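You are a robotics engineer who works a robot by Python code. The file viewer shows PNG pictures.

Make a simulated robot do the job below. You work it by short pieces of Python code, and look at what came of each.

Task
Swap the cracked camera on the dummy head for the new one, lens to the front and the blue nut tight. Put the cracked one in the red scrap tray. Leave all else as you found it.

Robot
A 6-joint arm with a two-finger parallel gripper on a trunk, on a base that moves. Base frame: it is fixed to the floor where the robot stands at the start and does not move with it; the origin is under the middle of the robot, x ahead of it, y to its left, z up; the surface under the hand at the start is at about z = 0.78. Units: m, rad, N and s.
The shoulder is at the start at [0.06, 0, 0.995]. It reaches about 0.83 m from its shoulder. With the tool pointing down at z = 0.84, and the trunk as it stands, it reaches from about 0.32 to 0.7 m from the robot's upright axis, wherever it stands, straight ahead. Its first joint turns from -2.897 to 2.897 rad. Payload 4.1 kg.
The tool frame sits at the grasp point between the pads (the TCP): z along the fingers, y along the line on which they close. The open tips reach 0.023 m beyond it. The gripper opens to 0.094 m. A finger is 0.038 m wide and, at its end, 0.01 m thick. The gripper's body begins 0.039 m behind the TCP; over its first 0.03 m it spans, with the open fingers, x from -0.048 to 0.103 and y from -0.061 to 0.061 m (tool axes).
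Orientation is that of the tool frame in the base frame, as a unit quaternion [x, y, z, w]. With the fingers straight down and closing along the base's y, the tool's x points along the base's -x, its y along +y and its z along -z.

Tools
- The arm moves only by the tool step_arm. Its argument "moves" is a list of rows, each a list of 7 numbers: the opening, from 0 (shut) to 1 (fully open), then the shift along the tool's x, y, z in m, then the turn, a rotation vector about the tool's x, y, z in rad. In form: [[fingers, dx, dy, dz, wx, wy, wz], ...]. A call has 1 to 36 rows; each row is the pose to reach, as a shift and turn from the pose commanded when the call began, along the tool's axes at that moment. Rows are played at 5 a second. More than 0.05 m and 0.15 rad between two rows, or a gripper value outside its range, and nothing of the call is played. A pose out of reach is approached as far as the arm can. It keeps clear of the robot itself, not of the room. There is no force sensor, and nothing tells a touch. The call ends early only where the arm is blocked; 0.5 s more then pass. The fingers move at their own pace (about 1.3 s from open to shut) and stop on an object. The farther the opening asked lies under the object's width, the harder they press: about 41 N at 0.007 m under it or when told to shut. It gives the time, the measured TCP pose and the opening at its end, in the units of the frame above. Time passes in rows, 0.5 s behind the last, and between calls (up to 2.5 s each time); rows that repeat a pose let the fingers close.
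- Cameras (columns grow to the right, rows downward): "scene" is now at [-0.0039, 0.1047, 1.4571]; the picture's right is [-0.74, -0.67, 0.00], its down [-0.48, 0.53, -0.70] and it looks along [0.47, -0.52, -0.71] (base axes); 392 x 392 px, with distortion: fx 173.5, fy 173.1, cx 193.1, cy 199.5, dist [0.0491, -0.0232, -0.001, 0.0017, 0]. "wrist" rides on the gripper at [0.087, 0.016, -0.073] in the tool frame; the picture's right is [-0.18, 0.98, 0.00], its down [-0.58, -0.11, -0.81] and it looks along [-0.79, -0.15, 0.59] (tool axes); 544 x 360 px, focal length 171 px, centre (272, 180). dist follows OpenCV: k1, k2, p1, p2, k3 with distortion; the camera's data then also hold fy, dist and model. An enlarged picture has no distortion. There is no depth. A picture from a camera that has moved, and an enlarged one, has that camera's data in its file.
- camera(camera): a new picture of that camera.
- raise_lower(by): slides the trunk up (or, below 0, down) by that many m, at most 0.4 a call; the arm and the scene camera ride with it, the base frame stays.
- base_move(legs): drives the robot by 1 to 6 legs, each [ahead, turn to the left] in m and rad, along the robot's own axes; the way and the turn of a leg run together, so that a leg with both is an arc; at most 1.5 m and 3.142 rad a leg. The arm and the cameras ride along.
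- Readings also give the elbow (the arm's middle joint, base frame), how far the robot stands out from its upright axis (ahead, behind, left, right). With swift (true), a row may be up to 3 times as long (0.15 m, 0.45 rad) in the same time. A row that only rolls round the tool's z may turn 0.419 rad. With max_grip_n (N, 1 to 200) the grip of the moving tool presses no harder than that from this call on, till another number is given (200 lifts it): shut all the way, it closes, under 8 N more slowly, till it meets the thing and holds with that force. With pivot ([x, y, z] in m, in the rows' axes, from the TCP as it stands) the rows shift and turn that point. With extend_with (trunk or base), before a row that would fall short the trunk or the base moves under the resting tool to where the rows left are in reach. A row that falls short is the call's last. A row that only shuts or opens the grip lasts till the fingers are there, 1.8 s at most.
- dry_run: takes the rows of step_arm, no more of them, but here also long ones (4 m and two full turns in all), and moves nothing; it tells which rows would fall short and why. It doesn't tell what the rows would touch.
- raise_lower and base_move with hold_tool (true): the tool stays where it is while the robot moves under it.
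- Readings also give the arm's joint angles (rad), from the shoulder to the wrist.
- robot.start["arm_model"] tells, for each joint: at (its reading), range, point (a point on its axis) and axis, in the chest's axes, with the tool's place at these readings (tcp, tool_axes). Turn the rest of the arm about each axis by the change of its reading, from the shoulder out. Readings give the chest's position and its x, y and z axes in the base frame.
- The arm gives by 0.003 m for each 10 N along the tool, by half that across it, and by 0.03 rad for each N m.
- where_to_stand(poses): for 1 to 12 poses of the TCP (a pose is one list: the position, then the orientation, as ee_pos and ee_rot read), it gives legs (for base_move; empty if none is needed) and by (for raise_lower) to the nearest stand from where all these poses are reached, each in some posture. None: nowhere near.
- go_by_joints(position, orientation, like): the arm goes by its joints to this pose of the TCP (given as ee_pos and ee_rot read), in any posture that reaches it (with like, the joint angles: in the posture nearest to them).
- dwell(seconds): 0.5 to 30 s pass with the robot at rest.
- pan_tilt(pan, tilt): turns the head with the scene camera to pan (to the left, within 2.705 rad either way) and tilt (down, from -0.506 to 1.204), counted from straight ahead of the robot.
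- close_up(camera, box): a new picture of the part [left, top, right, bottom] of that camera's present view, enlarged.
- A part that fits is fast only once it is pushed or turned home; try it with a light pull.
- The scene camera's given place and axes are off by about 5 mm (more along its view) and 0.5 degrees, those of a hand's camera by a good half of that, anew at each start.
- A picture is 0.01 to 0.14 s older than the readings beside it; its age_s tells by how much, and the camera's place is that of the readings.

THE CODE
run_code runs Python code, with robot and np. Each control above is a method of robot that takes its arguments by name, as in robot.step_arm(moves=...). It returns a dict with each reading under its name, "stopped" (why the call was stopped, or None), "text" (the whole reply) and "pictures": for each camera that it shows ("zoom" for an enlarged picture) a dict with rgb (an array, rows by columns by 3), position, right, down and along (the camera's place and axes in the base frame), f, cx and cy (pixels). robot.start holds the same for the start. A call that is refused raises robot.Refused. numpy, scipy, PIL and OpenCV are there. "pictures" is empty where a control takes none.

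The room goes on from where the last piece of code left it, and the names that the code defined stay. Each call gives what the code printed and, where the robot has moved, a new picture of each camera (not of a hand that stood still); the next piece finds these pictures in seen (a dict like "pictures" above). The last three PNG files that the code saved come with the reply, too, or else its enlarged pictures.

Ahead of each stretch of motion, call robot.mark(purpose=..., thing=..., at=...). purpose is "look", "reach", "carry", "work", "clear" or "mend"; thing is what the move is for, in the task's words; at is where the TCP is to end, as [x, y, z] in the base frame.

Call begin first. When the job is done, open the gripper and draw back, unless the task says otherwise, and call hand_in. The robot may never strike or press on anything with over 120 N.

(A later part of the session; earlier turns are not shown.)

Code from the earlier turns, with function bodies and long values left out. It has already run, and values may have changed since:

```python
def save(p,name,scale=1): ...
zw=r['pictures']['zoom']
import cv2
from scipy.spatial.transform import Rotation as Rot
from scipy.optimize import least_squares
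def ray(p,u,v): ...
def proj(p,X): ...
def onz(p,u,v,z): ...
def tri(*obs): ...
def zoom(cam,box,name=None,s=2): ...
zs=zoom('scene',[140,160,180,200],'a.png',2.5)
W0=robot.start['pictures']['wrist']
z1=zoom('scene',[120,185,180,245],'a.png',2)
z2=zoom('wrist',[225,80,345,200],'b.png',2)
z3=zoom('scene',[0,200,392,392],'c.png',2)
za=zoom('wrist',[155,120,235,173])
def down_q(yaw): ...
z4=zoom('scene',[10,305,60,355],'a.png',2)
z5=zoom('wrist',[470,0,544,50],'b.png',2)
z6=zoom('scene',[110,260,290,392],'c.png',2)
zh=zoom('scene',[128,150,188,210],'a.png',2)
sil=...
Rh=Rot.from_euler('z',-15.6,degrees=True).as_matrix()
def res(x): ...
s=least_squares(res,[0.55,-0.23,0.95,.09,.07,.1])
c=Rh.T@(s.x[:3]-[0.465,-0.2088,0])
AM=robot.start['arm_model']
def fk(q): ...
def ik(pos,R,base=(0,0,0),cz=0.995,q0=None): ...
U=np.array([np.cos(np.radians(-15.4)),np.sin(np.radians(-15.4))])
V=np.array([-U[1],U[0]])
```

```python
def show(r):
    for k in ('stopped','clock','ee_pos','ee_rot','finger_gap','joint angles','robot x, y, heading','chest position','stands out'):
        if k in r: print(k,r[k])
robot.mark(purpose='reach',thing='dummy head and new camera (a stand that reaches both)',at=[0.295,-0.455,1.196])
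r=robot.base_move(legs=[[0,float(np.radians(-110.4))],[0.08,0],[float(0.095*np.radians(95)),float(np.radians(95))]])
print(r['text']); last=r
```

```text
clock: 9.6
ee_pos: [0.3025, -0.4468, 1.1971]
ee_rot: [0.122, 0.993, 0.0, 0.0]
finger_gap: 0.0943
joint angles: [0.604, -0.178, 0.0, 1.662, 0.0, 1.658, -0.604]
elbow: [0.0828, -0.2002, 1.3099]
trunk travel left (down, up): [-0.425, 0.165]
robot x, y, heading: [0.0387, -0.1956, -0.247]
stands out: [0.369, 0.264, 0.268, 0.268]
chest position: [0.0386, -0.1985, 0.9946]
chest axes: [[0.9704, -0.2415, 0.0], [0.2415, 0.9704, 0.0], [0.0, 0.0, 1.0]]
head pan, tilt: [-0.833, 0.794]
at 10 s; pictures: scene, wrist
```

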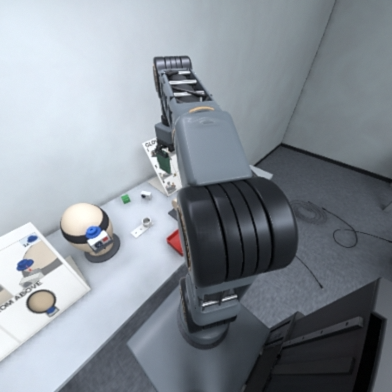

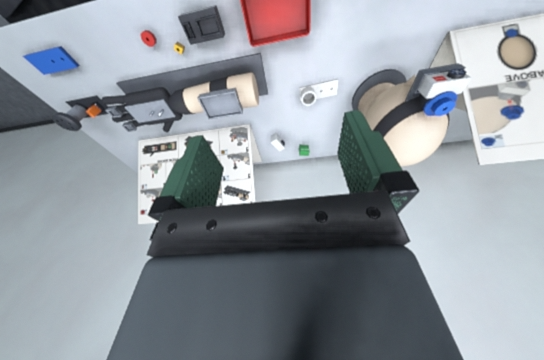

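```python
S1=seen['scene'];W1=seen['wrist']
print({k:v for k,v in W1.items() if k!='rgb'});print({k:v for k,v in S1.items() if k!='rgb'})
s1h=zoom('scene',[78,218,118,258],'a.png',2.5)
w1h=zoom('wrist',[400,58,490,118],'b.png',2)
w1n=zoom('wrist',[255,123,315,163],'c.png',2)
```

```text
{'position': array([ 0.2216, -0.4101,  1.2696]), 'right': array([0.4153, 0.9097, 0.0004]), 'down': array([ 0.5382, -0.2461,  0.8061]), 'along': array([ 0.7334, -0.3346, -0.5918]), 'f': 171.2, 'cx': 272.0, 'cy': 180.0, 'age_s': 0.035}
{'position': array([ 0.0592, -0.0965,  1.4571]), 'right': array([-0.8801, -0.4749,  0.    ]), 'down': array([-0.3388,  0.628 , -0.7006]), 'along': array([ 0.3327, -0.6165, -0.7136]), 'f': 173.5, 'cx': 193.1, 'cy': 199.5, 'fy': 173.1, 'dist': array([ 0.0491, -0.0232, -0.001 ,  0.0017,  0.    ]), 'model': 'radial', 'age_s': 0.039}
at 10 s; pictures: a.png, b.png, c.png
```

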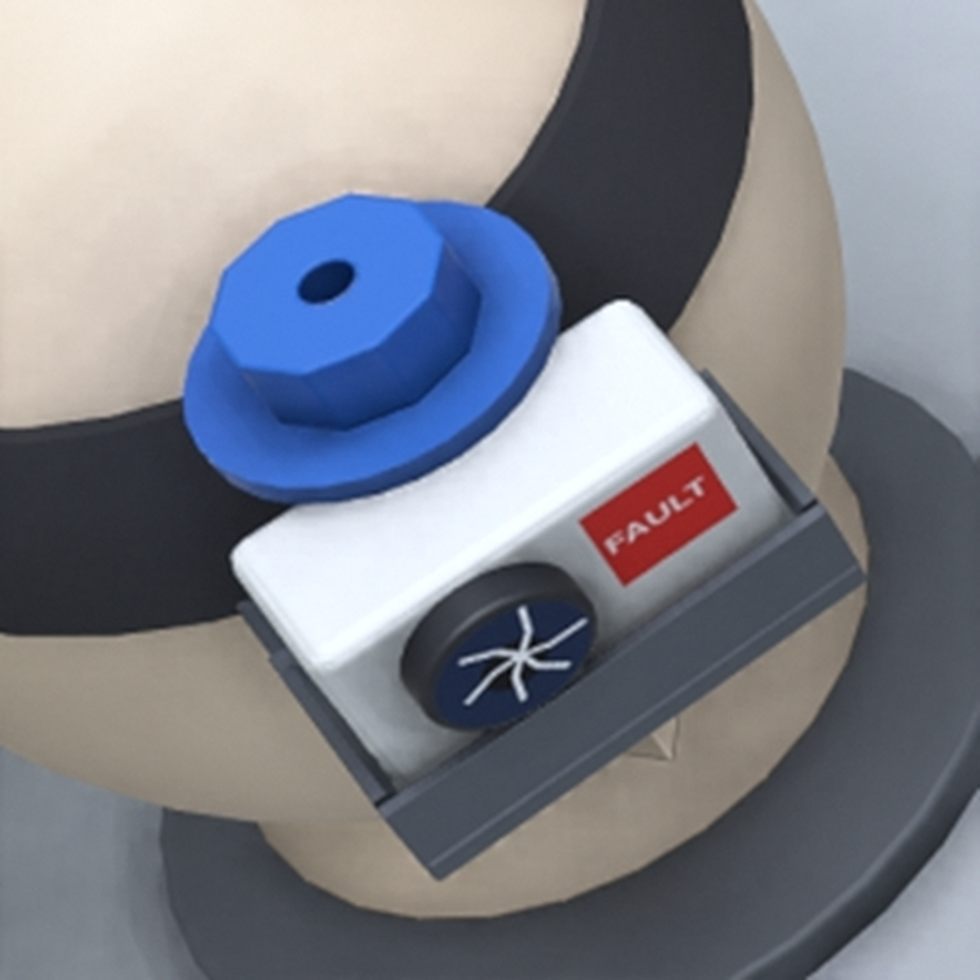

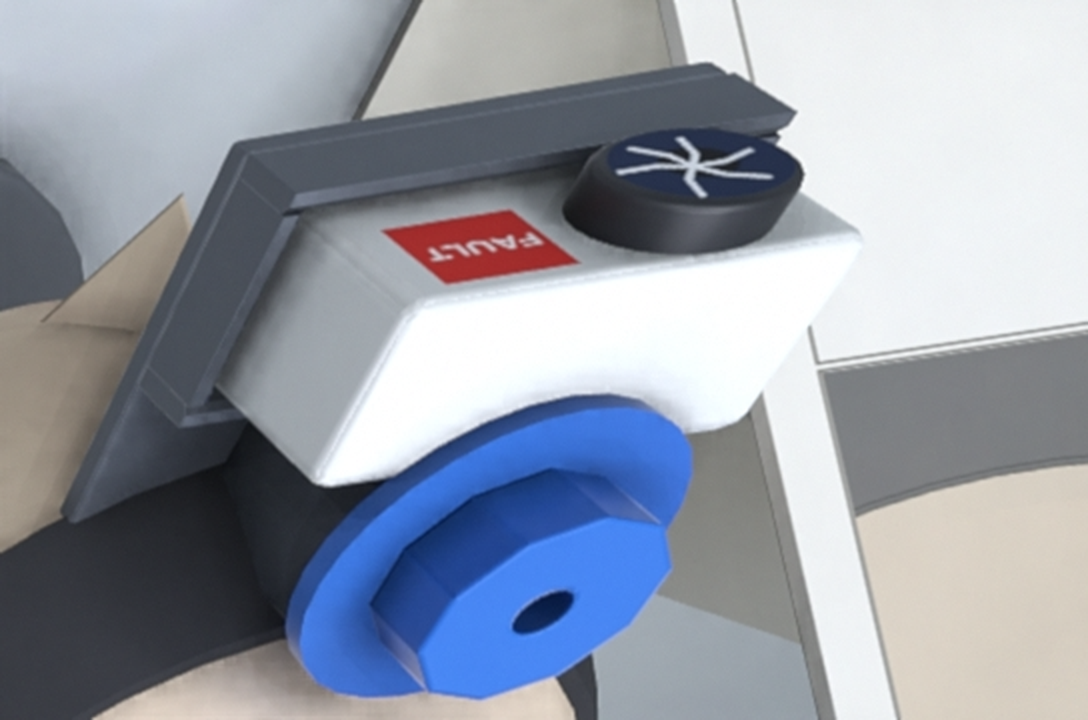

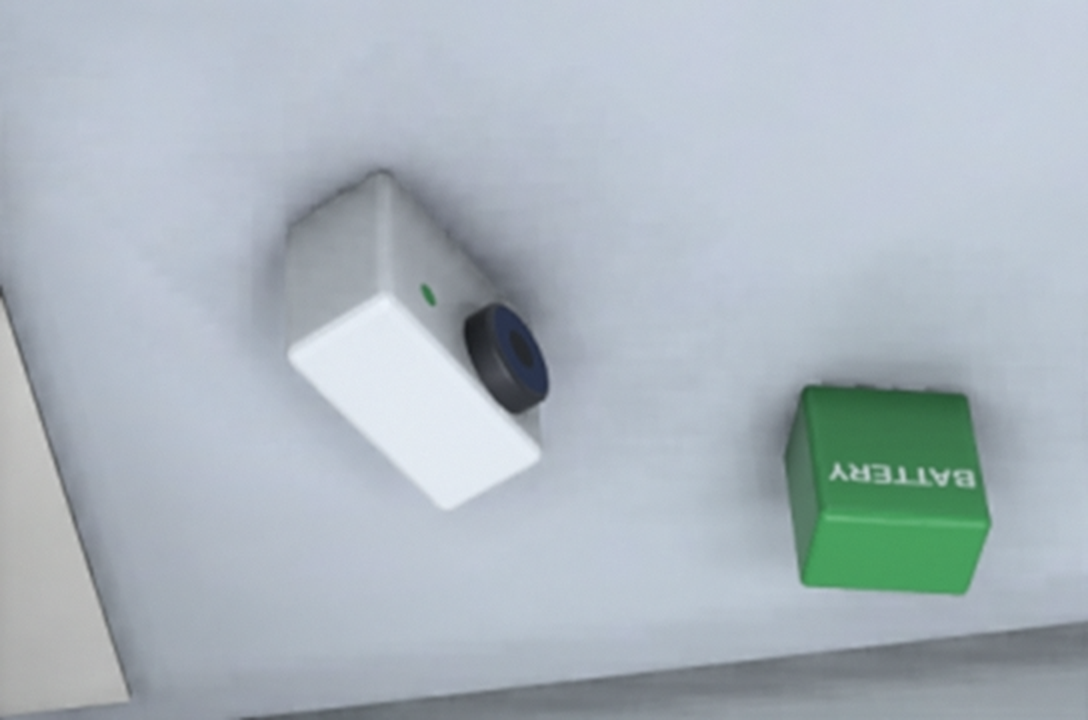

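```python
s1n=zoom('scene',[120,178,160,218],'a.png',2.5)
s1t=zoom('scene',[110,195,200,285],'b.png',2.5)
w1t=zoom('wrist',[200,0,380,120],'c.png',2)
```

```text
at 10 s; pictures: a.png, b.png, c.png
```

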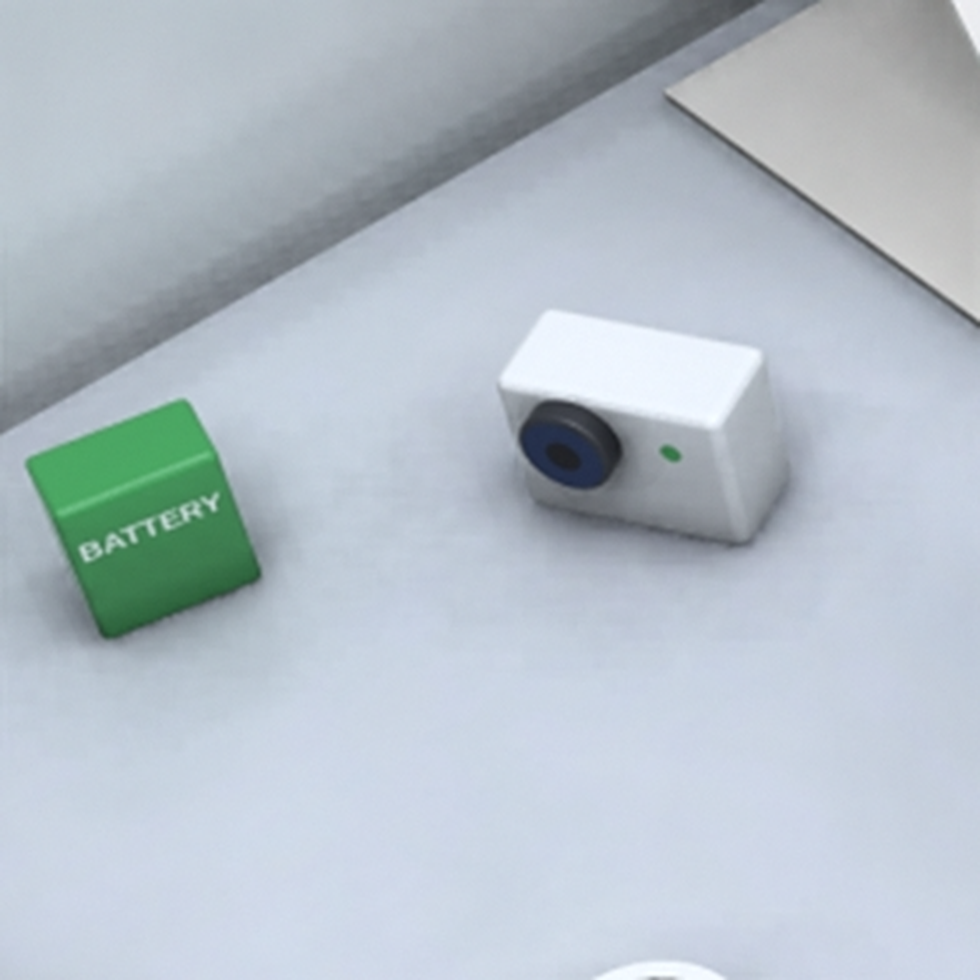

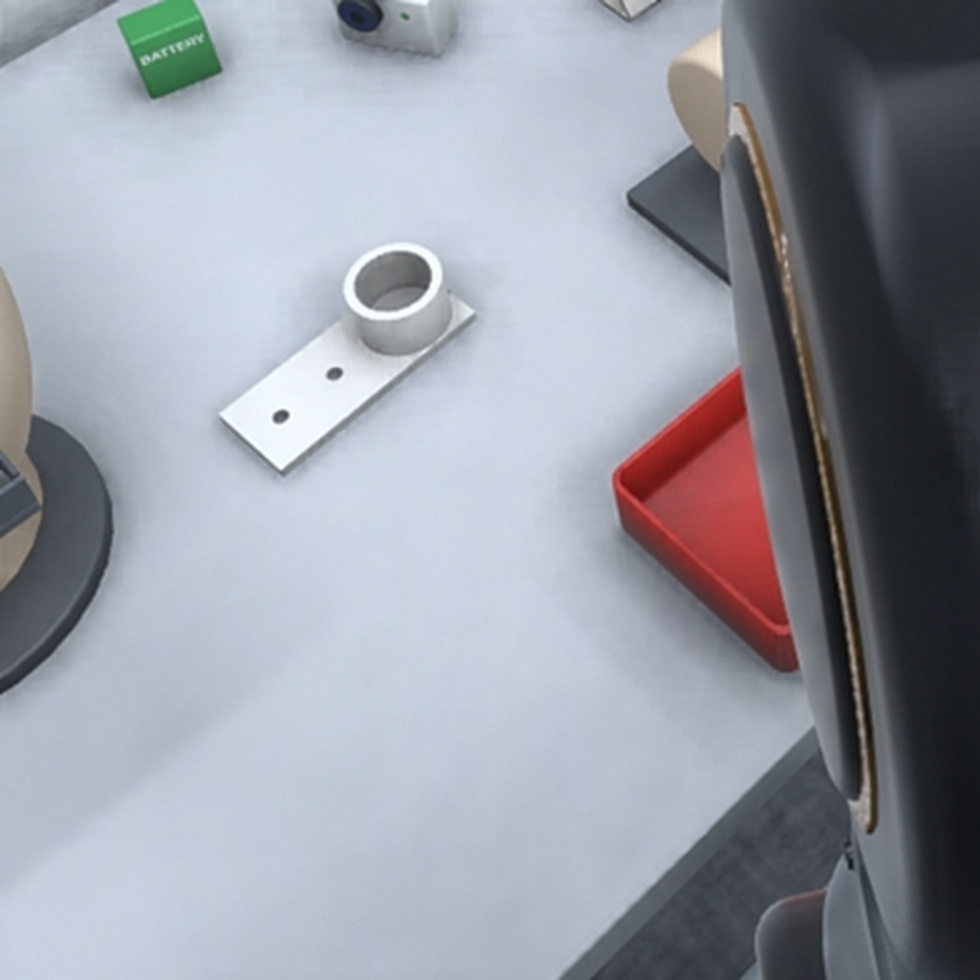

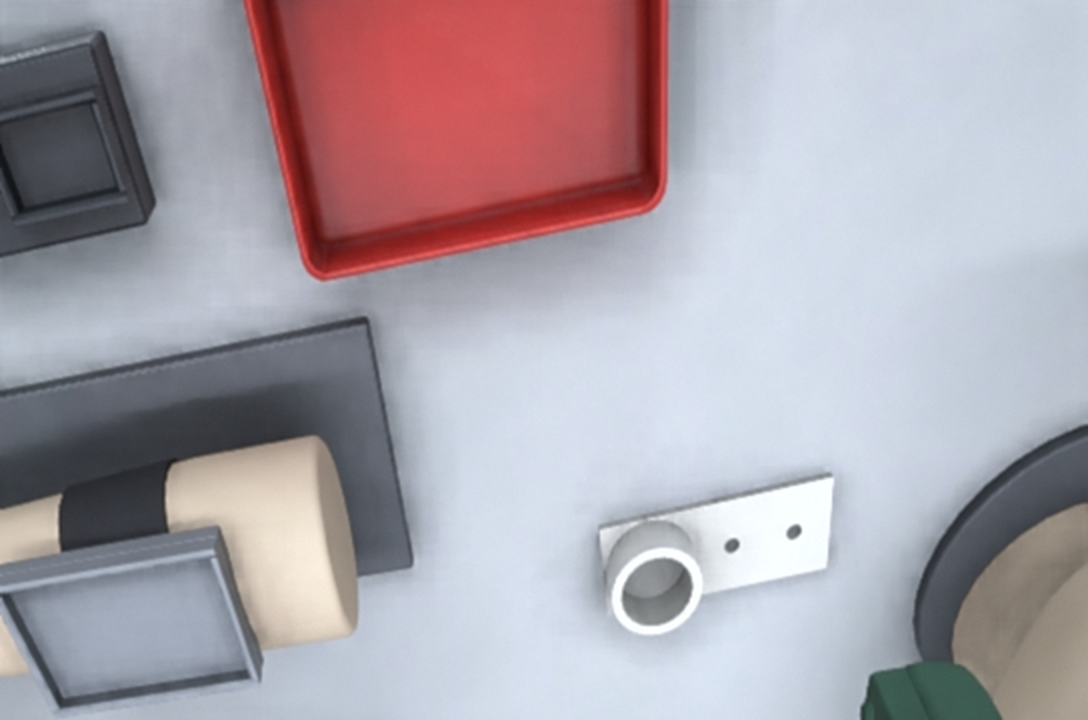

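```python
OBS=[]  # (name,pic,u,v,cam,stand)
def add(p,cam,stand,sc,d):
    for k,(a,b) in d.items(): OBS.append((k,p,a/sc,b/sc,cam,stand))
add(zs,'s',0,2.5,{'nut':(470,424),'crack':(565,719),'fTL':(619,629),'fTR':(702,599),'fBL':(630,701),'fBR':(711,667),'tTL':(447,821),'tTR':(766,693),'tBL':(463,890),'nose':(574,915)})
add(zw,'w',0,2,{'nut':(501,576),'crack':(566,271),'fTL':(481,325),'fTR':(389,320),'fBL':(482,269),'fBR':(393,264),'tTL':(688,250),'tTR':(346,232),'nose':(508,170)})
add(s1h,'s',1,2.5,{'nut':(326,281),'crack':(521,657),'fTL':(581,520),'fTR':(696,443),'fBL':(623,586),'fBR':(738,508),'tBL':(440,881),'tTL':(381,812),'tTR':(824,511),'nose':(670,762)})
add(w1h,'w',1,2,{'nut':(543,612),'crack':(694,166),'fTL':(580,262),'fTR':(445,284),'fBL':(511,209),'fBR':(383,230),'tTL':(797,111),'tTR':(297,195),'tBL':(710,63),'nose':(182,194)})
add(s1n,'s',1,2.5,{'dot':(671,453),'lens':(563,457),'nFL':(498,386),'nFR':(716,426),'nBR':(765,350),'nBL':(548,309),'gcard':(664,94),'batBL':(107,638),'batBR':(262,576)})
add(w1n,'w',1,2,{'dot':(429,294),'lens':(521,348),'nFL':(542,455),'nFR':(384,293),'nBR':(286,355),'nBL':(446,512),'gcard':(130,697),'batBL':(968,394),'batBR':(805,386)})
add(za,'w',0,2,{'dot':(382,356),'nBR':(265,380),'nFR':(330,352)})
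add(s1t,'s',1,2.5,{'h1':(281,416),'h2':(334,373),'p1':(219,415),'p2':(283,471),'p3':(476,314),'gb':(628,195)})
add(w1t,'w',1,2,{'h1':(794,532),'h2':(732,546),'p1':(828,567),'p2':(833,476),'p3':(599,527),'gb':(412,566)})
add(z2,'w',0,2,{'h1':(190,190),'h2':(136,190),'p1':(228,226),'p2':(215,150),'p3':(8,148),'cc':(691,63),'ci':(710,78),'cn':(917,141)})
add(z1,'s',0,2,{'cc':(360,535),'ci':(330,528),'cn':(26,597)})
add(z4,'s',0,2,{'tc':(310,399)});add(z5,'w',0,2,{'tc':(989,383)})
def corr(p,e,b=None):
    q=dict(p);M=np.array([p['right'],p['down'],p['along']]).T
    u_,_,v_=np.linalg.svd(M);M=u_@v_
    pos=np.array(p['position'])+M@e[:3];M=M@Rot.from_rotvec(e[3:6]).as_matrix()
    if b is not None:
        B=Rot.from_euler('z',b[2]).as_matrix();pos=B@pos+[b[0],b[1],0];M=B@M
    q['position']=pos;q['right'],q['down'],q['along']=M.T
    return q
def bundle(OBS,verbose=True,extra=None):
    names=sorted({o[0] for o in OBS});pics=[]
    for o in OBS:
        key=(o[4],tuple(np.round(o[1]['position'],4)),tuple(np.round(o[1]['along'],4)))
        if key not in pics: pics.append(key)
    pid=[pics.index((o[4],tuple(np.round(o[1]['position'],4)),tuple(np.round(o[1]['along'],4)))) for o in OBS]
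    X0=np.array([tri(*[(o[1],o[2],o[3]) for o in OBS if o[0]==n])[0] for n in names])
    n0=15+6*len(pics)
    def f(x):
        X=x[n0:].reshape(-1,3);out=[];cache={}
        for o,i in zip(OBS,pid):
            if id(o[1]) not in cache:
                e=(x[:6] if o[4]=='s' else x[6:12])+x[15+6*i:21+6*i]
                cache[id(o[1])]=corr(o[1],e,x[12:15] if o[5]==0 else None)
            out+=list((proj(cache[id(o[1])],X[names.index(o[0])])[0]-[o[2],o[3]])/1.0)
        out+=list(x[:6]/[.004,.004,.006,.007,.007,.007])+list(x[6:12]/[.0025,.0025,.0035,.004,.004,.004])+list(x[12:15]/[.005,.005,.01])
        out+=list((x[15:n0].reshape(-1,6)/[.0005,.0005,.0005,.001,.001,.001]).ravel())
        if extra: out+=list(extra(x,dict(zip(names,X))))
        return np.array(out)
    s=least_squares(f,np.r_[np.zeros(n0),X0.ravel()],x_scale=0.001,loss='soft_l1',f_scale=2)
    P=dict(zip(names,s.x[n0:].reshape(-1,3)))
    if verbose:
        print('scene',s.x[:6],'wrist',s.x[6:12],'base0',s.x[12:15],'rms',np.sqrt(np.mean(s.fun[:2*len(OBS)]**2)))
        print('per-view',s.x[15:n0].reshape(-1,6))
        for n in names: print(n,P[n])
    return s,P
sB,P=bundle(OBS)
```

```text
scene [-0.0054  0.0026 -0.0005 -0.0002 -0.0016 -0.0007] wrist [-0.002   0.0001 -0.0018 -0.001   0.0011  0.0001] base0 [-0.0013 -0.0029  0.0017] rms 0.5559568467034468
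per-view [[-0.0002 -0.0001  0.      0.0002 -0.0004  0.0001]
 [-0.0001 -0.0001 -0.0001  0.0003  0.0001  0.0001]
 [ 0.0001  0.0002 -0.     -0.0002  0.0004 -0.0001]
 [ 0.      0.0001  0.0001 -0.0003  0.     -0.    ]]
batBL [ 0.6783 -0.4688  0.7846]
batBR [ 0.6625 -0.4992  0.784 ]
cc [ 0.4806 -0.1038  0.7874]
ci [ 0.4853 -0.096   0.795 ]
cn [ 0.5224 -0.0035  0.8151]
crack [ 0.4434 -0.1974  0.9792]
dot [ 0.5853 -0.5524  0.8119]
fBL [ 0.4456 -0.2124  0.972 ]
fBR [ 0.4415 -0.2275  0.9722]
fTL [ 0.4455 -0.2126  0.9876]
fTR [ 0.4418 -0.2276  0.9872]
gb [ 0.4396 -0.5234  0.7912]
gcard [ 0.6899 -0.6711  0.7836]
h1 [ 0.4987 -0.3575  0.7897]
h2 [ 0.4935 -0.3847  0.7896]
lens [ 0.6077 -0.5422  0.8087]
nBL [ 0.6297 -0.5676  0.8223]
nBR [ 0.5803 -0.5801  0.821 ]
nFL [ 0.6258 -0.5454  0.8195]
nFR [ 0.5747 -0.5572  0.8207]
nose [ 0.4757 -0.2141  0.8987]
nut [ 0.4839 -0.2163  1.0083]
p1 [ 0.5215 -0.3456  0.7902]
p2 [ 0.4816 -0.338   0.788 ]
p3 [ 0.461  -0.4383  0.7876]
tBL [ 0.4521 -0.1772  0.9478]
tTL [ 0.4521 -0.1769  0.9653]
tTR [ 0.437  -0.2348  0.9649]
tc [0.4344 0.3857 0.781 ]
at 10 s; pictures: none, as the robot has not moved
```

```python
ES=sB.x[:6];EW=sB.x[6:12];B0=sB.x[12:15]
def rect(p,c,half=0.03,n=600,yaw=0.0,grid=0.005):
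    # top view: picture up = direction yaw, picture left = its left
    a=np.array([np.cos(yaw),np.sin(yaw),0]);b=np.array([-a[1],a[0],0])
    t=(np.arange(n)+.5)/n*2*half-half
    X=np.array(c)[None,None]-t[:,None,None]*a-t[None,:,None]*b
    uv=proj(p,X.reshape(-1,3)).reshape(n,n,2).astype(np.float32)-0.5
    im=cv2.remap(p['rgb'],uv[...,0],uv[...,1],cv2.INTER_CUBIC).copy()
    if grid:
        k=int(half/grid)
        for i in range(-k,k+1):
            for j in range(-k,k+1):
                cv2.circle(im,(int(n/2+i*grid/half*n/2),int(n/2+j*grid/half*n/2)),2 if (i or j) else 3,(255,255,0) if (i and j) else (255,0,0),-1)
    return im
ims=[rect(corr(s1h,ES),P['nut'],.025,500),rect(corr(w1h,EW),P['nut'],.025,500),rect(corr(zs,ES,B0),P['nut'],.025,500),rect(corr(zw,EW,B0),P['nut'],.025,500)]
save(np.vstack([np.hstack(ims[:2]),np.hstack(ims[2:])]),'a.png')
```

```text
at 10 s; pictures: a.png
```

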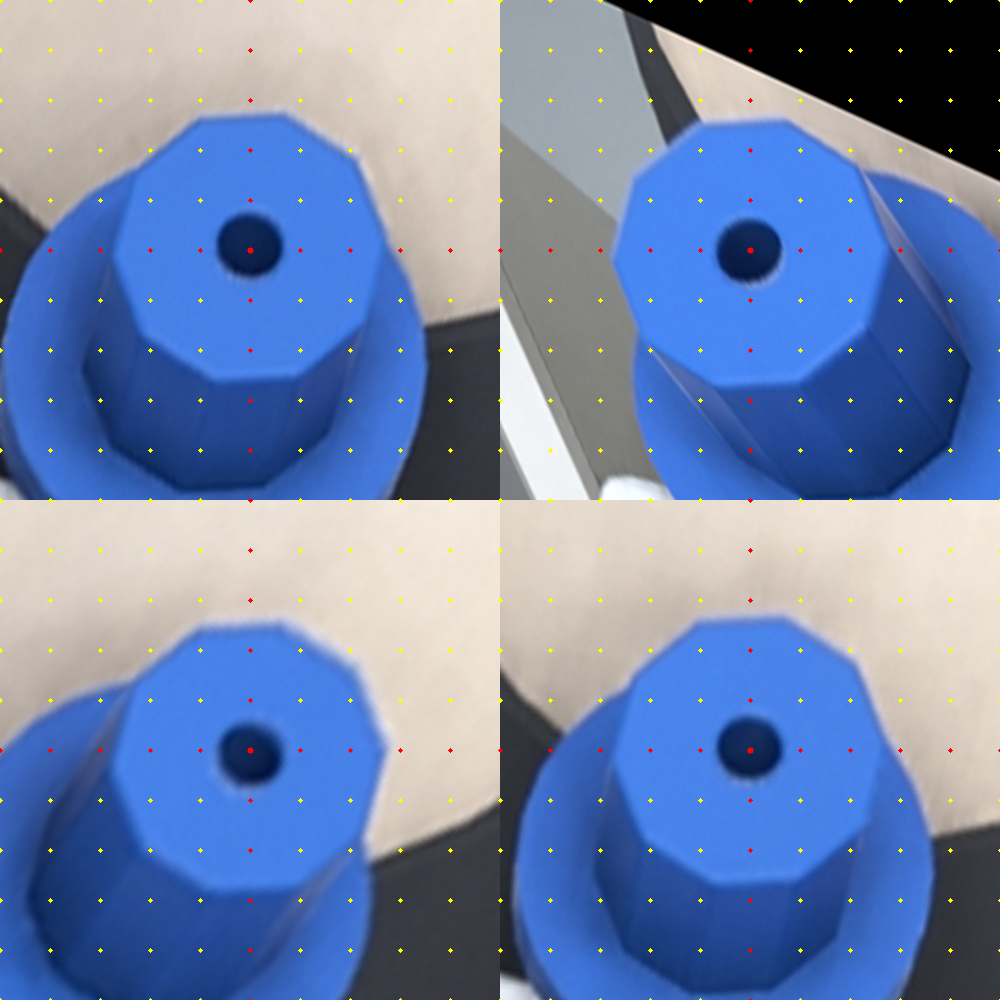

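```python
sil2=[(corr(p,ES if p is zh else EW,B0),uv) for p,uv in sil]
def res(x):
    out=[]
    for p,(a,b) in sil2:
        o,d=ray(p,a/2,b/2); o=Rh.T@(o-x[:3])/x[3:]; d=Rh.T@d/x[3:]; d/=np.linalg.norm(d)
        out.append((np.linalg.norm(np.cross(o,d))-1)*0.08)
    return out
s=least_squares(res,[0.55,-0.23,0.95,.09,.07,.1]); print(s.x,np.abs(s.fun).max()); HEAD=s.x
c=Rh.T@(s.x[:3]-[*P['nut'][:2],0])
for z in (0.96,0.98,0.997,1.01):
    print(z, c[0]-s.x[3]*np.sqrt(max(1-((z-c[2])/s.x[5])**2,0)))
from scipy.interpolate import PchipInterpolator
GW=0.0943
CMD={'p':np.array(last['ee_pos']),'yaw':-0.2442,'g':1.0}
def yaw_of(q):
    M=Rot.from_quat(q).as_matrix(); return np.arctan2(-M[1,0],-M[0,0])
def plan(wps,vmax=0.04,wmax=0.14,ease=True,nmin=1):
    # wps: list of (x,y,z,yaw,gap); a smooth path through them
    K=np.array([[*CMD['p'],CMD['yaw'],CMD['g']]]+[[w[0],w[1],w[2],w[3],min(w[4]/GW,1)] for w in wps])
    d=np.maximum(np.maximum(np.linalg.norm(np.diff(K[:,:3],axis=0),axis=1)/vmax,np.abs(np.diff(K[:,3]))/wmax),1e-3)
    t=np.r_[0,np.cumsum(d)]
    f=PchipInterpolator(t,K,axis=0)
    tt=np.linspace(0,t[-1],800);Q=f(tt)
    dd=np.maximum(np.maximum(np.linalg.norm(np.diff(Q[:,:3],axis=0),axis=1)/vmax,np.abs(np.diff(Q[:,3]))/wmax),1e-9)
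    ss=np.r_[0,np.cumsum(dd)];L=ss[-1]
    if ease and L>2.5:
        n=int(np.ceil(L+1.2));w=np.ones(n);w[0]=0.55;w[-1]=0.35;w[-2]=0.8
    else:
        n=max(int(np.ceil(L)),nmin);w=np.ones(n)
    S=np.cumsum(w)/w.sum()*L
    return f(np.interp(S,ss,tt))
def rows_of(Q):
    R0=down_q(CMD['yaw'])
    return [[float(np.clip(q[4],0,1)),*map(float,R0.inv().apply(q[:3]-CMD['p'])),0.,0.,float(-(q[3]-CMD['yaw']))] for q in Q]
def play(Q,**kw):
    global last
    Q=np.array(Q)
    for i in range(0,len(Q),36):
        q=Q[i:i+36]
        r=robot.step_arm(moves=rows_of(q),**kw); last=r
        CMD.update(p=q[-1][:3].copy(),yaw=q[-1][3],g=q[-1][4])
        if r['stopped']: print('STOPPED',r['text']); break
    M=Rot.from_quat(r['ee_rot']).as_matrix()
    print('t',r['clock'],'cmd',CMD['p'],round(np.degrees(CMD['yaw']),2),'| meas',np.array(r['ee_pos']),round(np.degrees(yaw_of(r['ee_rot'])),2),'z-axis',M[:,2],'gap',r['finger_gap'],'q',r['joint angles'],'chest',r['chest position'])
    return r
def go(*wps,vmax=0.04,wmax=0.14,ease=True,nmin=1,**kw):
    return play(plan(wps,vmax,wmax,ease,nmin),**kw)
D=np.radians
Q=plan([(0.476,-0.226,1.085,D(-87),0.05)]);print(len(Q))
print(robot.dry_run(moves=rows_of(Q))['text'])
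robot.mark(purpose='reach',thing='blue nut',at=[0.484,-0.216,1.021])
r=play(Q)
w2=r['pictures']['wrist'];print(proj(corr(w2,EW),P['nut']))
```

```text
[ 0.5785 -0.2417  0.9253  0.0906  0.0732  0.0986] 0.0028164398425704284
0.96 0.01314618384791813
0.98 0.02257385556867407
0.997 0.035766726242706604
1.01 0.05158819695305576
11
every row is in reach
t 12.6 cmd [ 0.476 -0.226  1.085] -87.0 | meas [ 0.4762 -0.225   1.0843] -87.0 z-axis [-0.0042 -0.0015 -1.    ] gap 0.0544 q [-0.215, 0.026, 0.0, 1.784, -0.003, 1.335, 1.489] chest [0.0386, -0.1985, 0.9946]
Traceback (most recent call last):
  File "code17", line 54, in <module>
    w2=r['pictures']['wrist'];print(proj(corr(w2,EW),P['nut']))
       ~~~~~~~~~~~~~^^^^^^^^^
KeyError: 'wrist'
at 13 s; pictures: scene, wrist
```

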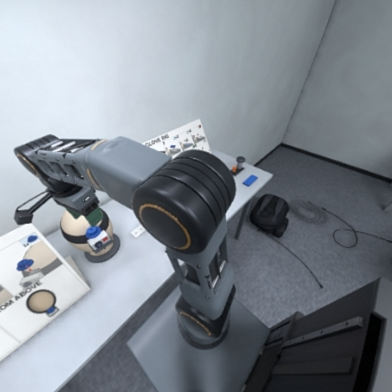

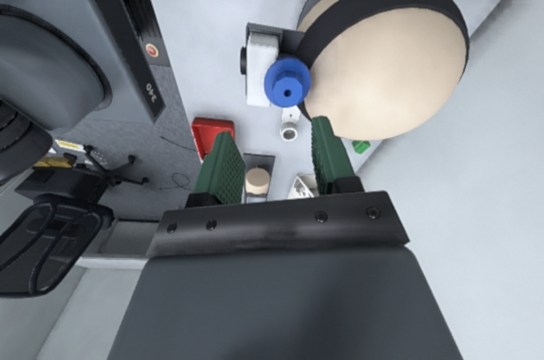

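```python
r2=robot.camera(camera='wrist');print(r2.keys())
w2=zoom('wrist',[215,15,365,115],'a.png',2);print({k:v for k,v in w2.items() if k!='rgb'})
w2f=zoom('wrist',[185,100,365,220],'b.png',2)
s2=zoom('scene',[5,165,125,285],'c.png',2.5)
print(2*proj(corr(w2,EW),P['nut']))
POSE2=last
```

```text
dict_keys(['stopped', 'text', 'taken', 'pictures'])
{'position': array([ 0.4865, -0.1367,  1.157 ]), 'right': array([ 0.9912, -0.132 , -0.0033]), 'down': array([-0.0751, -0.5843,  0.808 ]), 'along': array([-0.1086, -0.8007, -0.589 ]), 'f': 616.5, 'cx': 207.2, 'cy': 594.0, 'age_s': 0.045}
[[496.7942 595.0163]]
at 13 s; pictures: a.png, b.png, c.png
```

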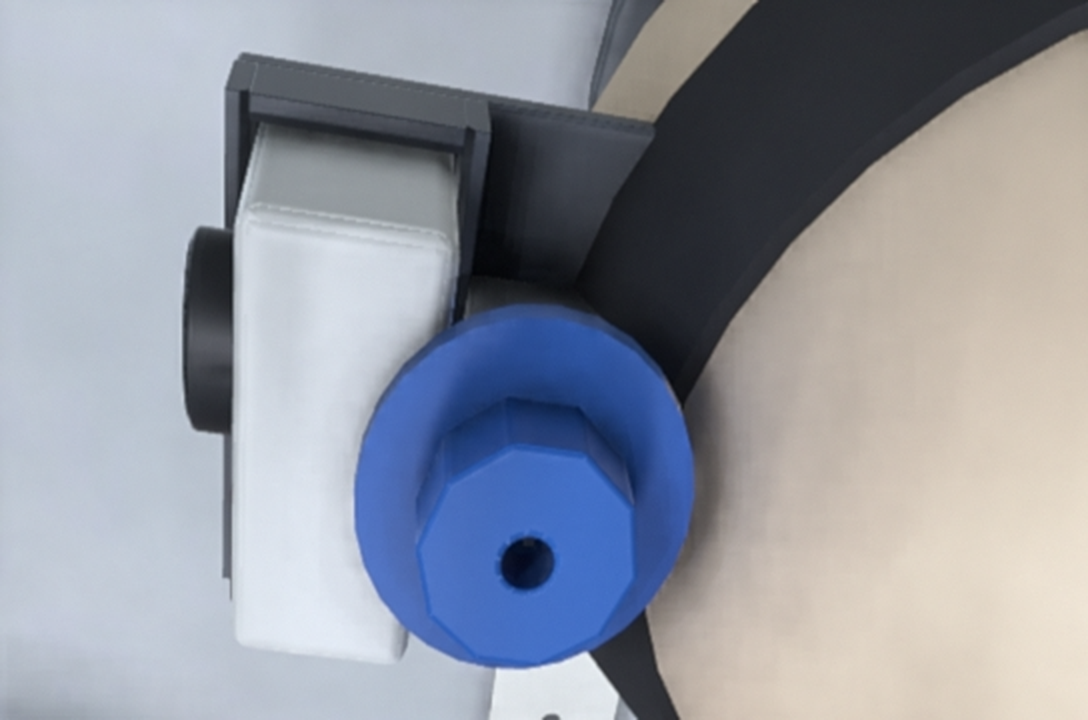

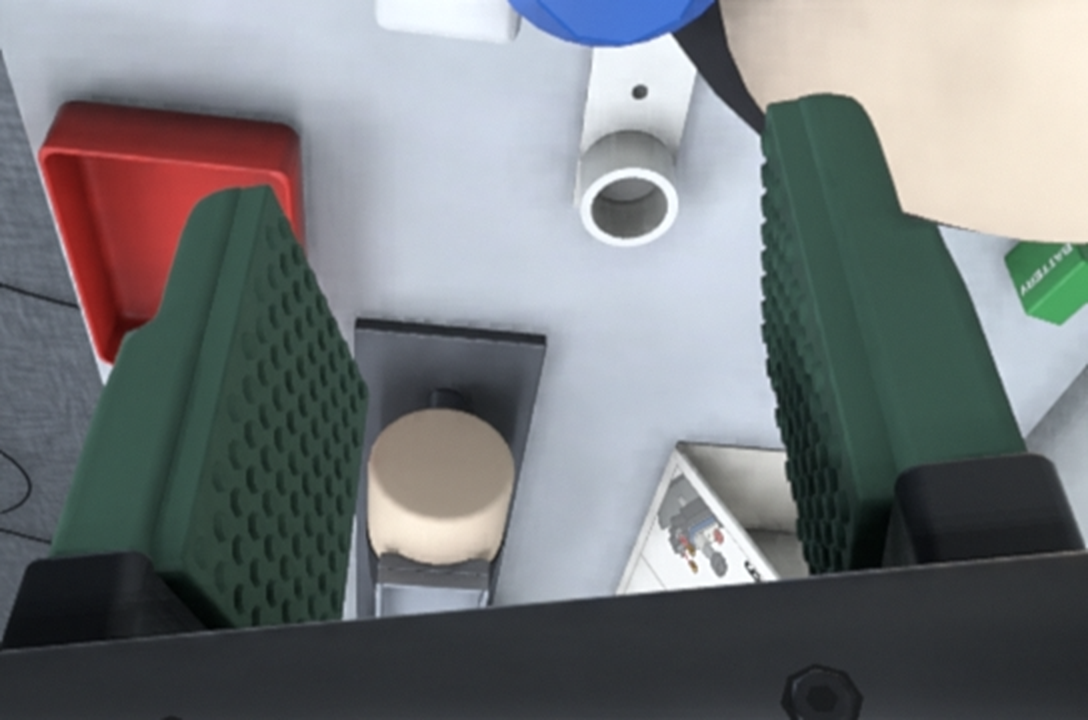

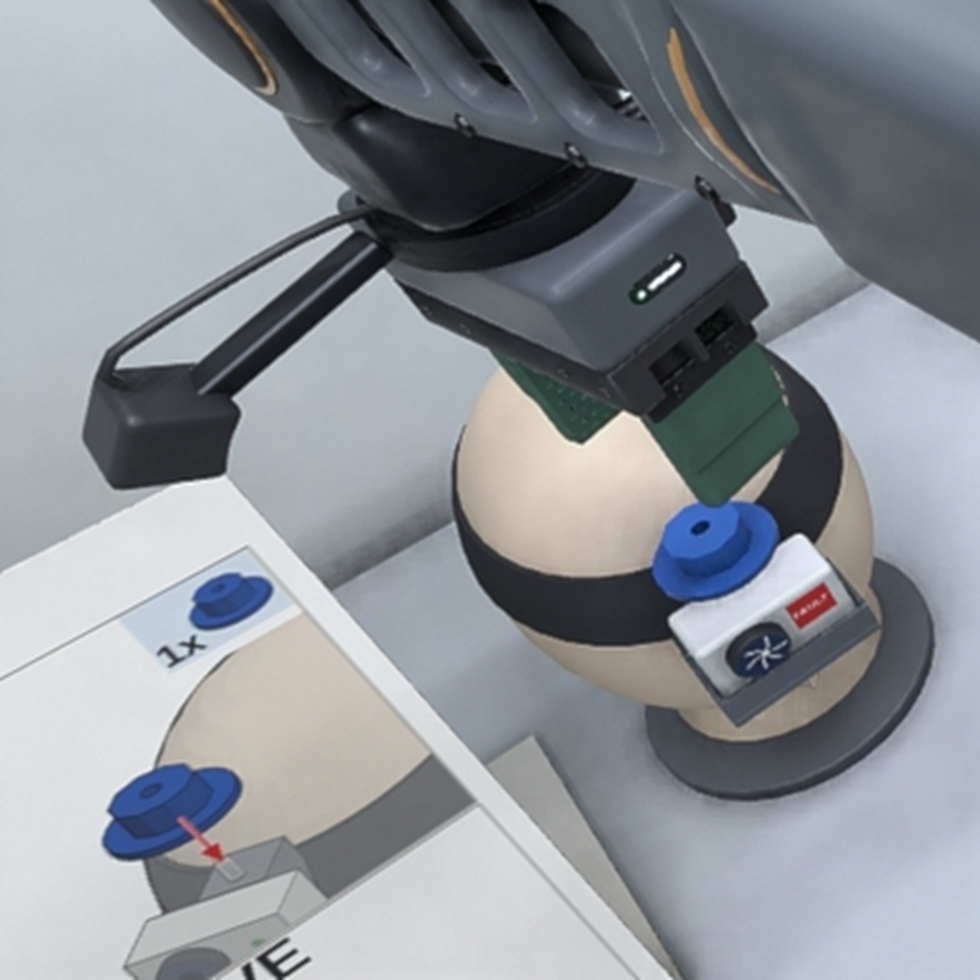

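```python
# nominal wrist camera in the tool frame
Rt0=down_q(0).as_matrix();Rt1=down_q(-0.2442).as_matrix()
def cM(p):
    M=np.array([p['right'],p['down'],p['along']]).T;u_,_,v_=np.linalg.svd(M);return u_@v_
RC=Rot.from_matrix(np.array([Rt0.T@cM(W0),Rt1.T@cM(W1)])).mean().as_matrix();PC=np.array([0.0871,0.0161,-0.073])
print(RC.T)
def tool_of(p):
    R=cM(p)@RC.T;return p['position']-R@PC,R
def intool(p,e=None):
    q=dict(p);q['position']=PC;q['right'],q['down'],q['along']=RC.T
    return corr(q,EW if e is None else e)
for p in (W0,W1,w2): 
    t,R=tool_of(p);print(t,R[:,2],np.degrees(np.arctan2(-R[1,0],-R[0,0])))
wl=zoom('wrist',[200,120,260,160+10],'a.png',2);wr=zoom('wrist',[290,105,350,155],'b.png',2)
for p,uv in [(w2f,(270,185)),(w2f,(767,105)),(w2f,(367,385)),(z2,(50,331)),(z2,(901,195)),(z2,(178,527))]:
    print(onz(intool(p),uv[0]/2,uv[1]/2,0.023),onz(intool(p,np.zeros(6)),uv[0]/2,uv[1]/2,0.023))
```

```text
[[-0.1836  0.983   0.0002]
 [-0.5817 -0.1084 -0.8062]
 [-0.7924 -0.1481  0.5917]]
[ 0.3178 -0.1754  1.1969] [-0.     -0.0006 -1.    ] -0.029995878347691518
[ 0.3023 -0.4467  1.1966] [ 0.0002  0.0006 -1.    ] -13.96163381597361
[ 0.4747 -0.2247  1.0843] [-0.0035 -0.0028 -1.    ] -87.00692997336748
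[ 0.0202 -0.0282  0.023 ] [ 0.0195 -0.0261  0.023 ]
[0.0203 0.0279 0.023 ] [0.0196 0.0293 0.023 ]
[-0.015  -0.0278  0.023 ] [-0.0152 -0.0257  0.023 ]
[ 0.0201 -0.0482  0.023 ] [ 0.0194 -0.0458  0.023 ]
[0.0202 0.0478 0.023 ] [0.0195 0.0489 0.023 ]
[-0.0162 -0.0478  0.023 ] [-0.0164 -0.0454  0.023 ]
at 13 s; pictures: a.png, b.png
```

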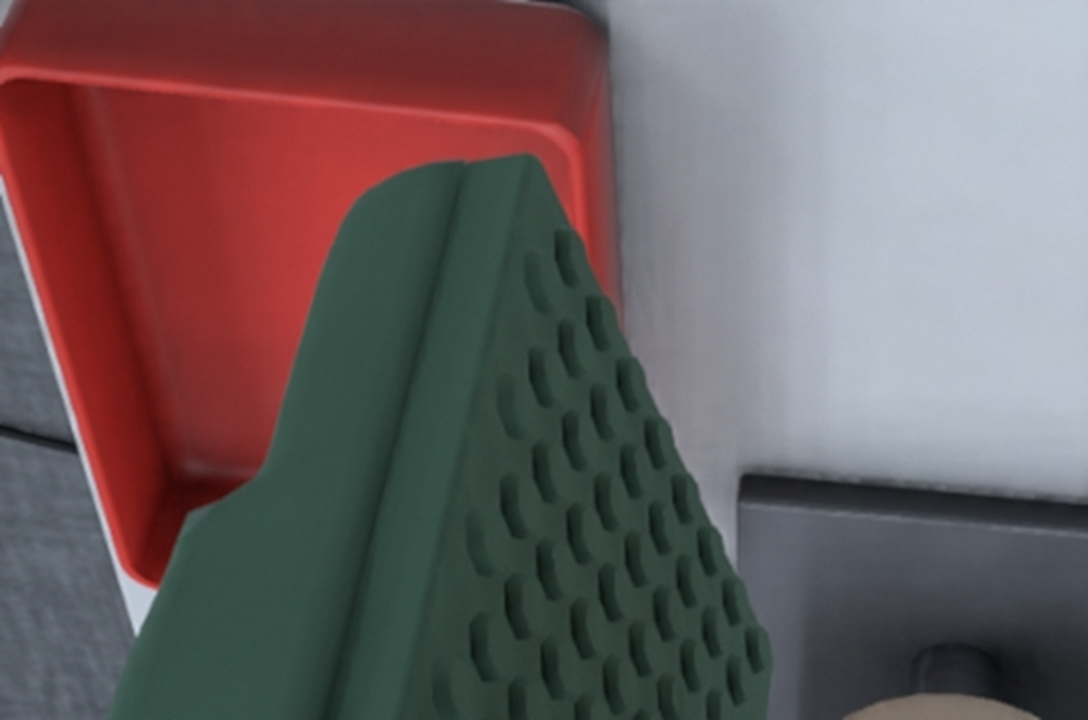

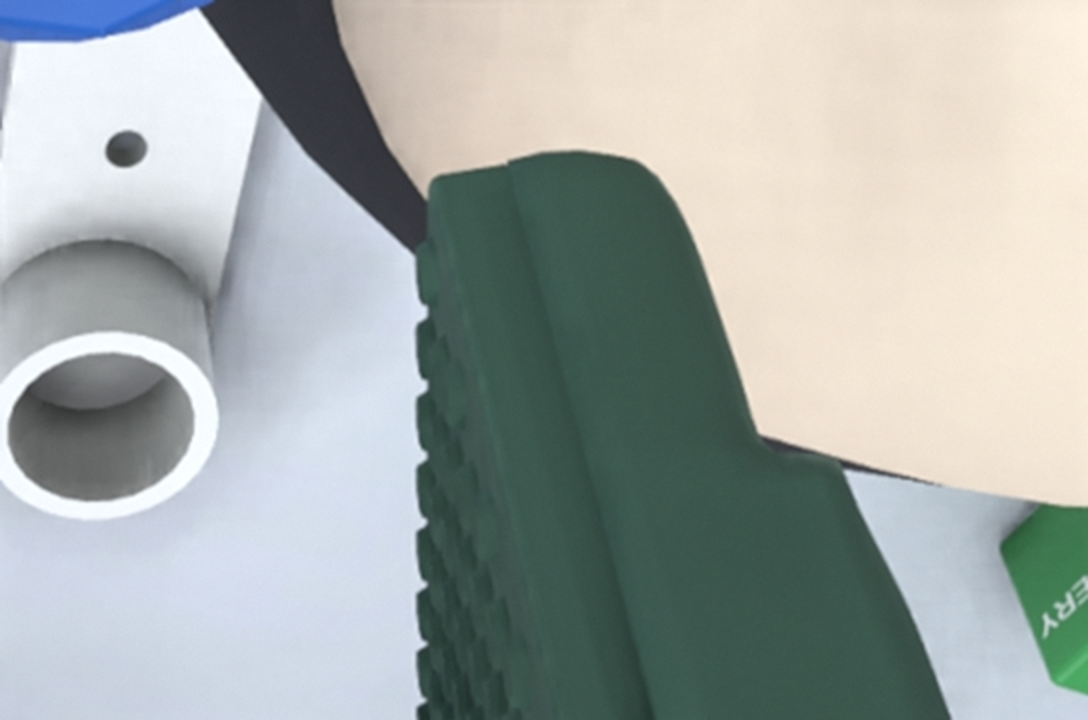

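```python
add(w2,'w',1,2,{'nut':(527,563),'tTL':(226,91),'tBL':(241,53)})
add(w2f,'w',1,2,{'h2':(640,92),'gb':(546,337)})
FING=[(w2f,(270,185),(0.018,-0.028)),(w2f,(767,105),(0.018,0.028)),(w2f,(367,385),(-0.018,-0.028)),(z2,(50,331),(0.018,-0.048)),(z2,(901,195),(0.018,0.048)),(z2,(178,527),(-0.018,-0.048))]
def extra(x,Pn):
    out=[]
    for p,uv,xy in FING:
        X=onz(intool(p,x[6:12]),uv[0]/2,uv[1]/2,0.0225)
        out+=[(X[0]-xy[0])/0.002,(X[1]-xy[1])/0.0006]
    return out
def bundle(OBS,verbose=True,extra=None,show=None):
    names=sorted({o[0] for o in OBS});pics=[]
    kf=lambda o:(o[4],tuple(np.round(o[1]['position'],4)),tuple(np.round(o[1]['along'],4)))
    for o in OBS:
        if kf(o) not in pics: pics.append(kf(o))
    pid=[pics.index(kf(o)) for o in OBS]
    X0=np.array([tri(*[(o[1],o[2],o[3]) for o in OBS if o[0]==n])[0] for n in names])
    n0=15+6*len(pics)
    def f(x):
        X=x[n0:].reshape(-1,3);out=[];cache={}
        for o,i in zip(OBS,pid):
            if id(o[1]) not in cache:
                e=(x[:6] if o[4]=='s' else x[6:12])+x[15+6*i:21+6*i]
                cache[id(o[1])]=corr(o[1],e,x[12:15] if o[5]==0 else None)
            out+=list((proj(cache[id(o[1])],X[names.index(o[0])])[0]-[o[2],o[3]])/1.0)
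        out+=list(x[:6]/[.004,.004,.006,.007,.007,.007])+list(x[6:12]/[.0025,.0025,.0035,.004,.004,.004])+list(x[12:15]/[.005,.005,.01])
        out+=list((x[15:n0].reshape(-1,6)/[.0007,.0007,.0007,.001,.001,.001]).ravel())
        if extra: out+=list(extra(x,dict(zip(names,X))))
        return np.array(out)
    s=least_squares(f,np.r_[np.zeros(n0),X0.ravel()],x_scale=0.001,loss='soft_l1',f_scale=2)
    P=dict(zip(names,s.x[n0:].reshape(-1,3)))
    if verbose:
        print('scene',s.x[:6],'wrist',s.x[6:12],'base0',s.x[12:15],'rms',np.sqrt(np.mean(s.fun[:2*len(OBS)]**2)))
        print('per-view',s.x[15:n0].reshape(-1,6))
        for n in (show or names): print(n,P[n])
    return s,P
sB,P=bundle(OBS,extra=extra,show=['nut','tTL','tTR','tBL','h2','gb','tc','nFL','nFR','batBL'])
ES=sB.x[:6];EW=sB.x[6:12];B0=sB.x[12:15]
print(np.round(sB.fun[-12:],1))
```

```text
scene [-0.0065  0.0023 -0.0022 -0.     -0.0025  0.0014] wrist [-0.0016  0.0016 -0.0008 -0.0028  0.001   0.0016] base0 [-0.0009 -0.0021  0.0019] rms 0.5599086983559337
per-view [[-0.0003 -0.0002  0.      0.0001 -0.0004 -0.    ]
 [-0.0002 -0.0002 -0.0002  0.0003  0.0001  0.0002]
 [ 0.0001  0.0002 -0.0001 -0.0001  0.0004  0.0001]
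 [-0.0001 -0.      0.0005 -0.0001 -0.0003 -0.    ]
 [-0.0001  0.0002 -0.0004 -0.0003  0.0003 -0.0001]]
nut [ 0.4882 -0.2158  1.0073]
tTL [ 0.4563 -0.1761  0.964 ]
tTR [ 0.441  -0.2343  0.9634]
tBL [ 0.4565 -0.1763  0.9462]
h2 [ 0.4978 -0.3852  0.7875]
gb [ 0.4442 -0.5252  0.786 ]
tc [0.439  0.3904 0.7793]
nFL [ 0.6314 -0.5474  0.8169]
nFR [ 0.5799 -0.5593  0.818 ]
batBL [ 0.6845 -0.4702  0.7818]
[ 0.1 -0.3  0.1  0.1  0.4  0.2  0.1 -0.3  0.1 -0.1 -0.1  0.2]
at 13 s; pictures: none, as the robot has not moved
```

```python
r=go((0.4882,-0.2158,1.041,D(-159),0.037))
w3=zoom('wrist',[215,90,335,170],'a.png',2)
s3=zoom('scene',[70,200,130,260],'b.png',2.5)
t,R=tool_of(w3);print(t,R[:,2],np.degrees(np.arctan2(-R[1,0],-R[0,0])))
print(2*proj(corr(w3,EW),P['nut']))
```

```text
t 15.3 cmd [ 0.4882 -0.2158  1.041 ] -159.0 | meas [ 0.4897 -0.2168  1.0428] -158.91 z-axis [-0.002  -0.0004 -1.    ] gap 0.0369 q [-0.236, 0.093, 0.0, 1.836, 0.0, 1.215, 2.766] chest [0.0386, -0.1985, 0.9946]
[ 0.4893 -0.2151  1.0414] [-0.0016 -0.0011 -1.    ] -158.9068322889351
[[539.669  413.0633]]
at 15 s; pictures: scene, wrist, a.png, b.png
```

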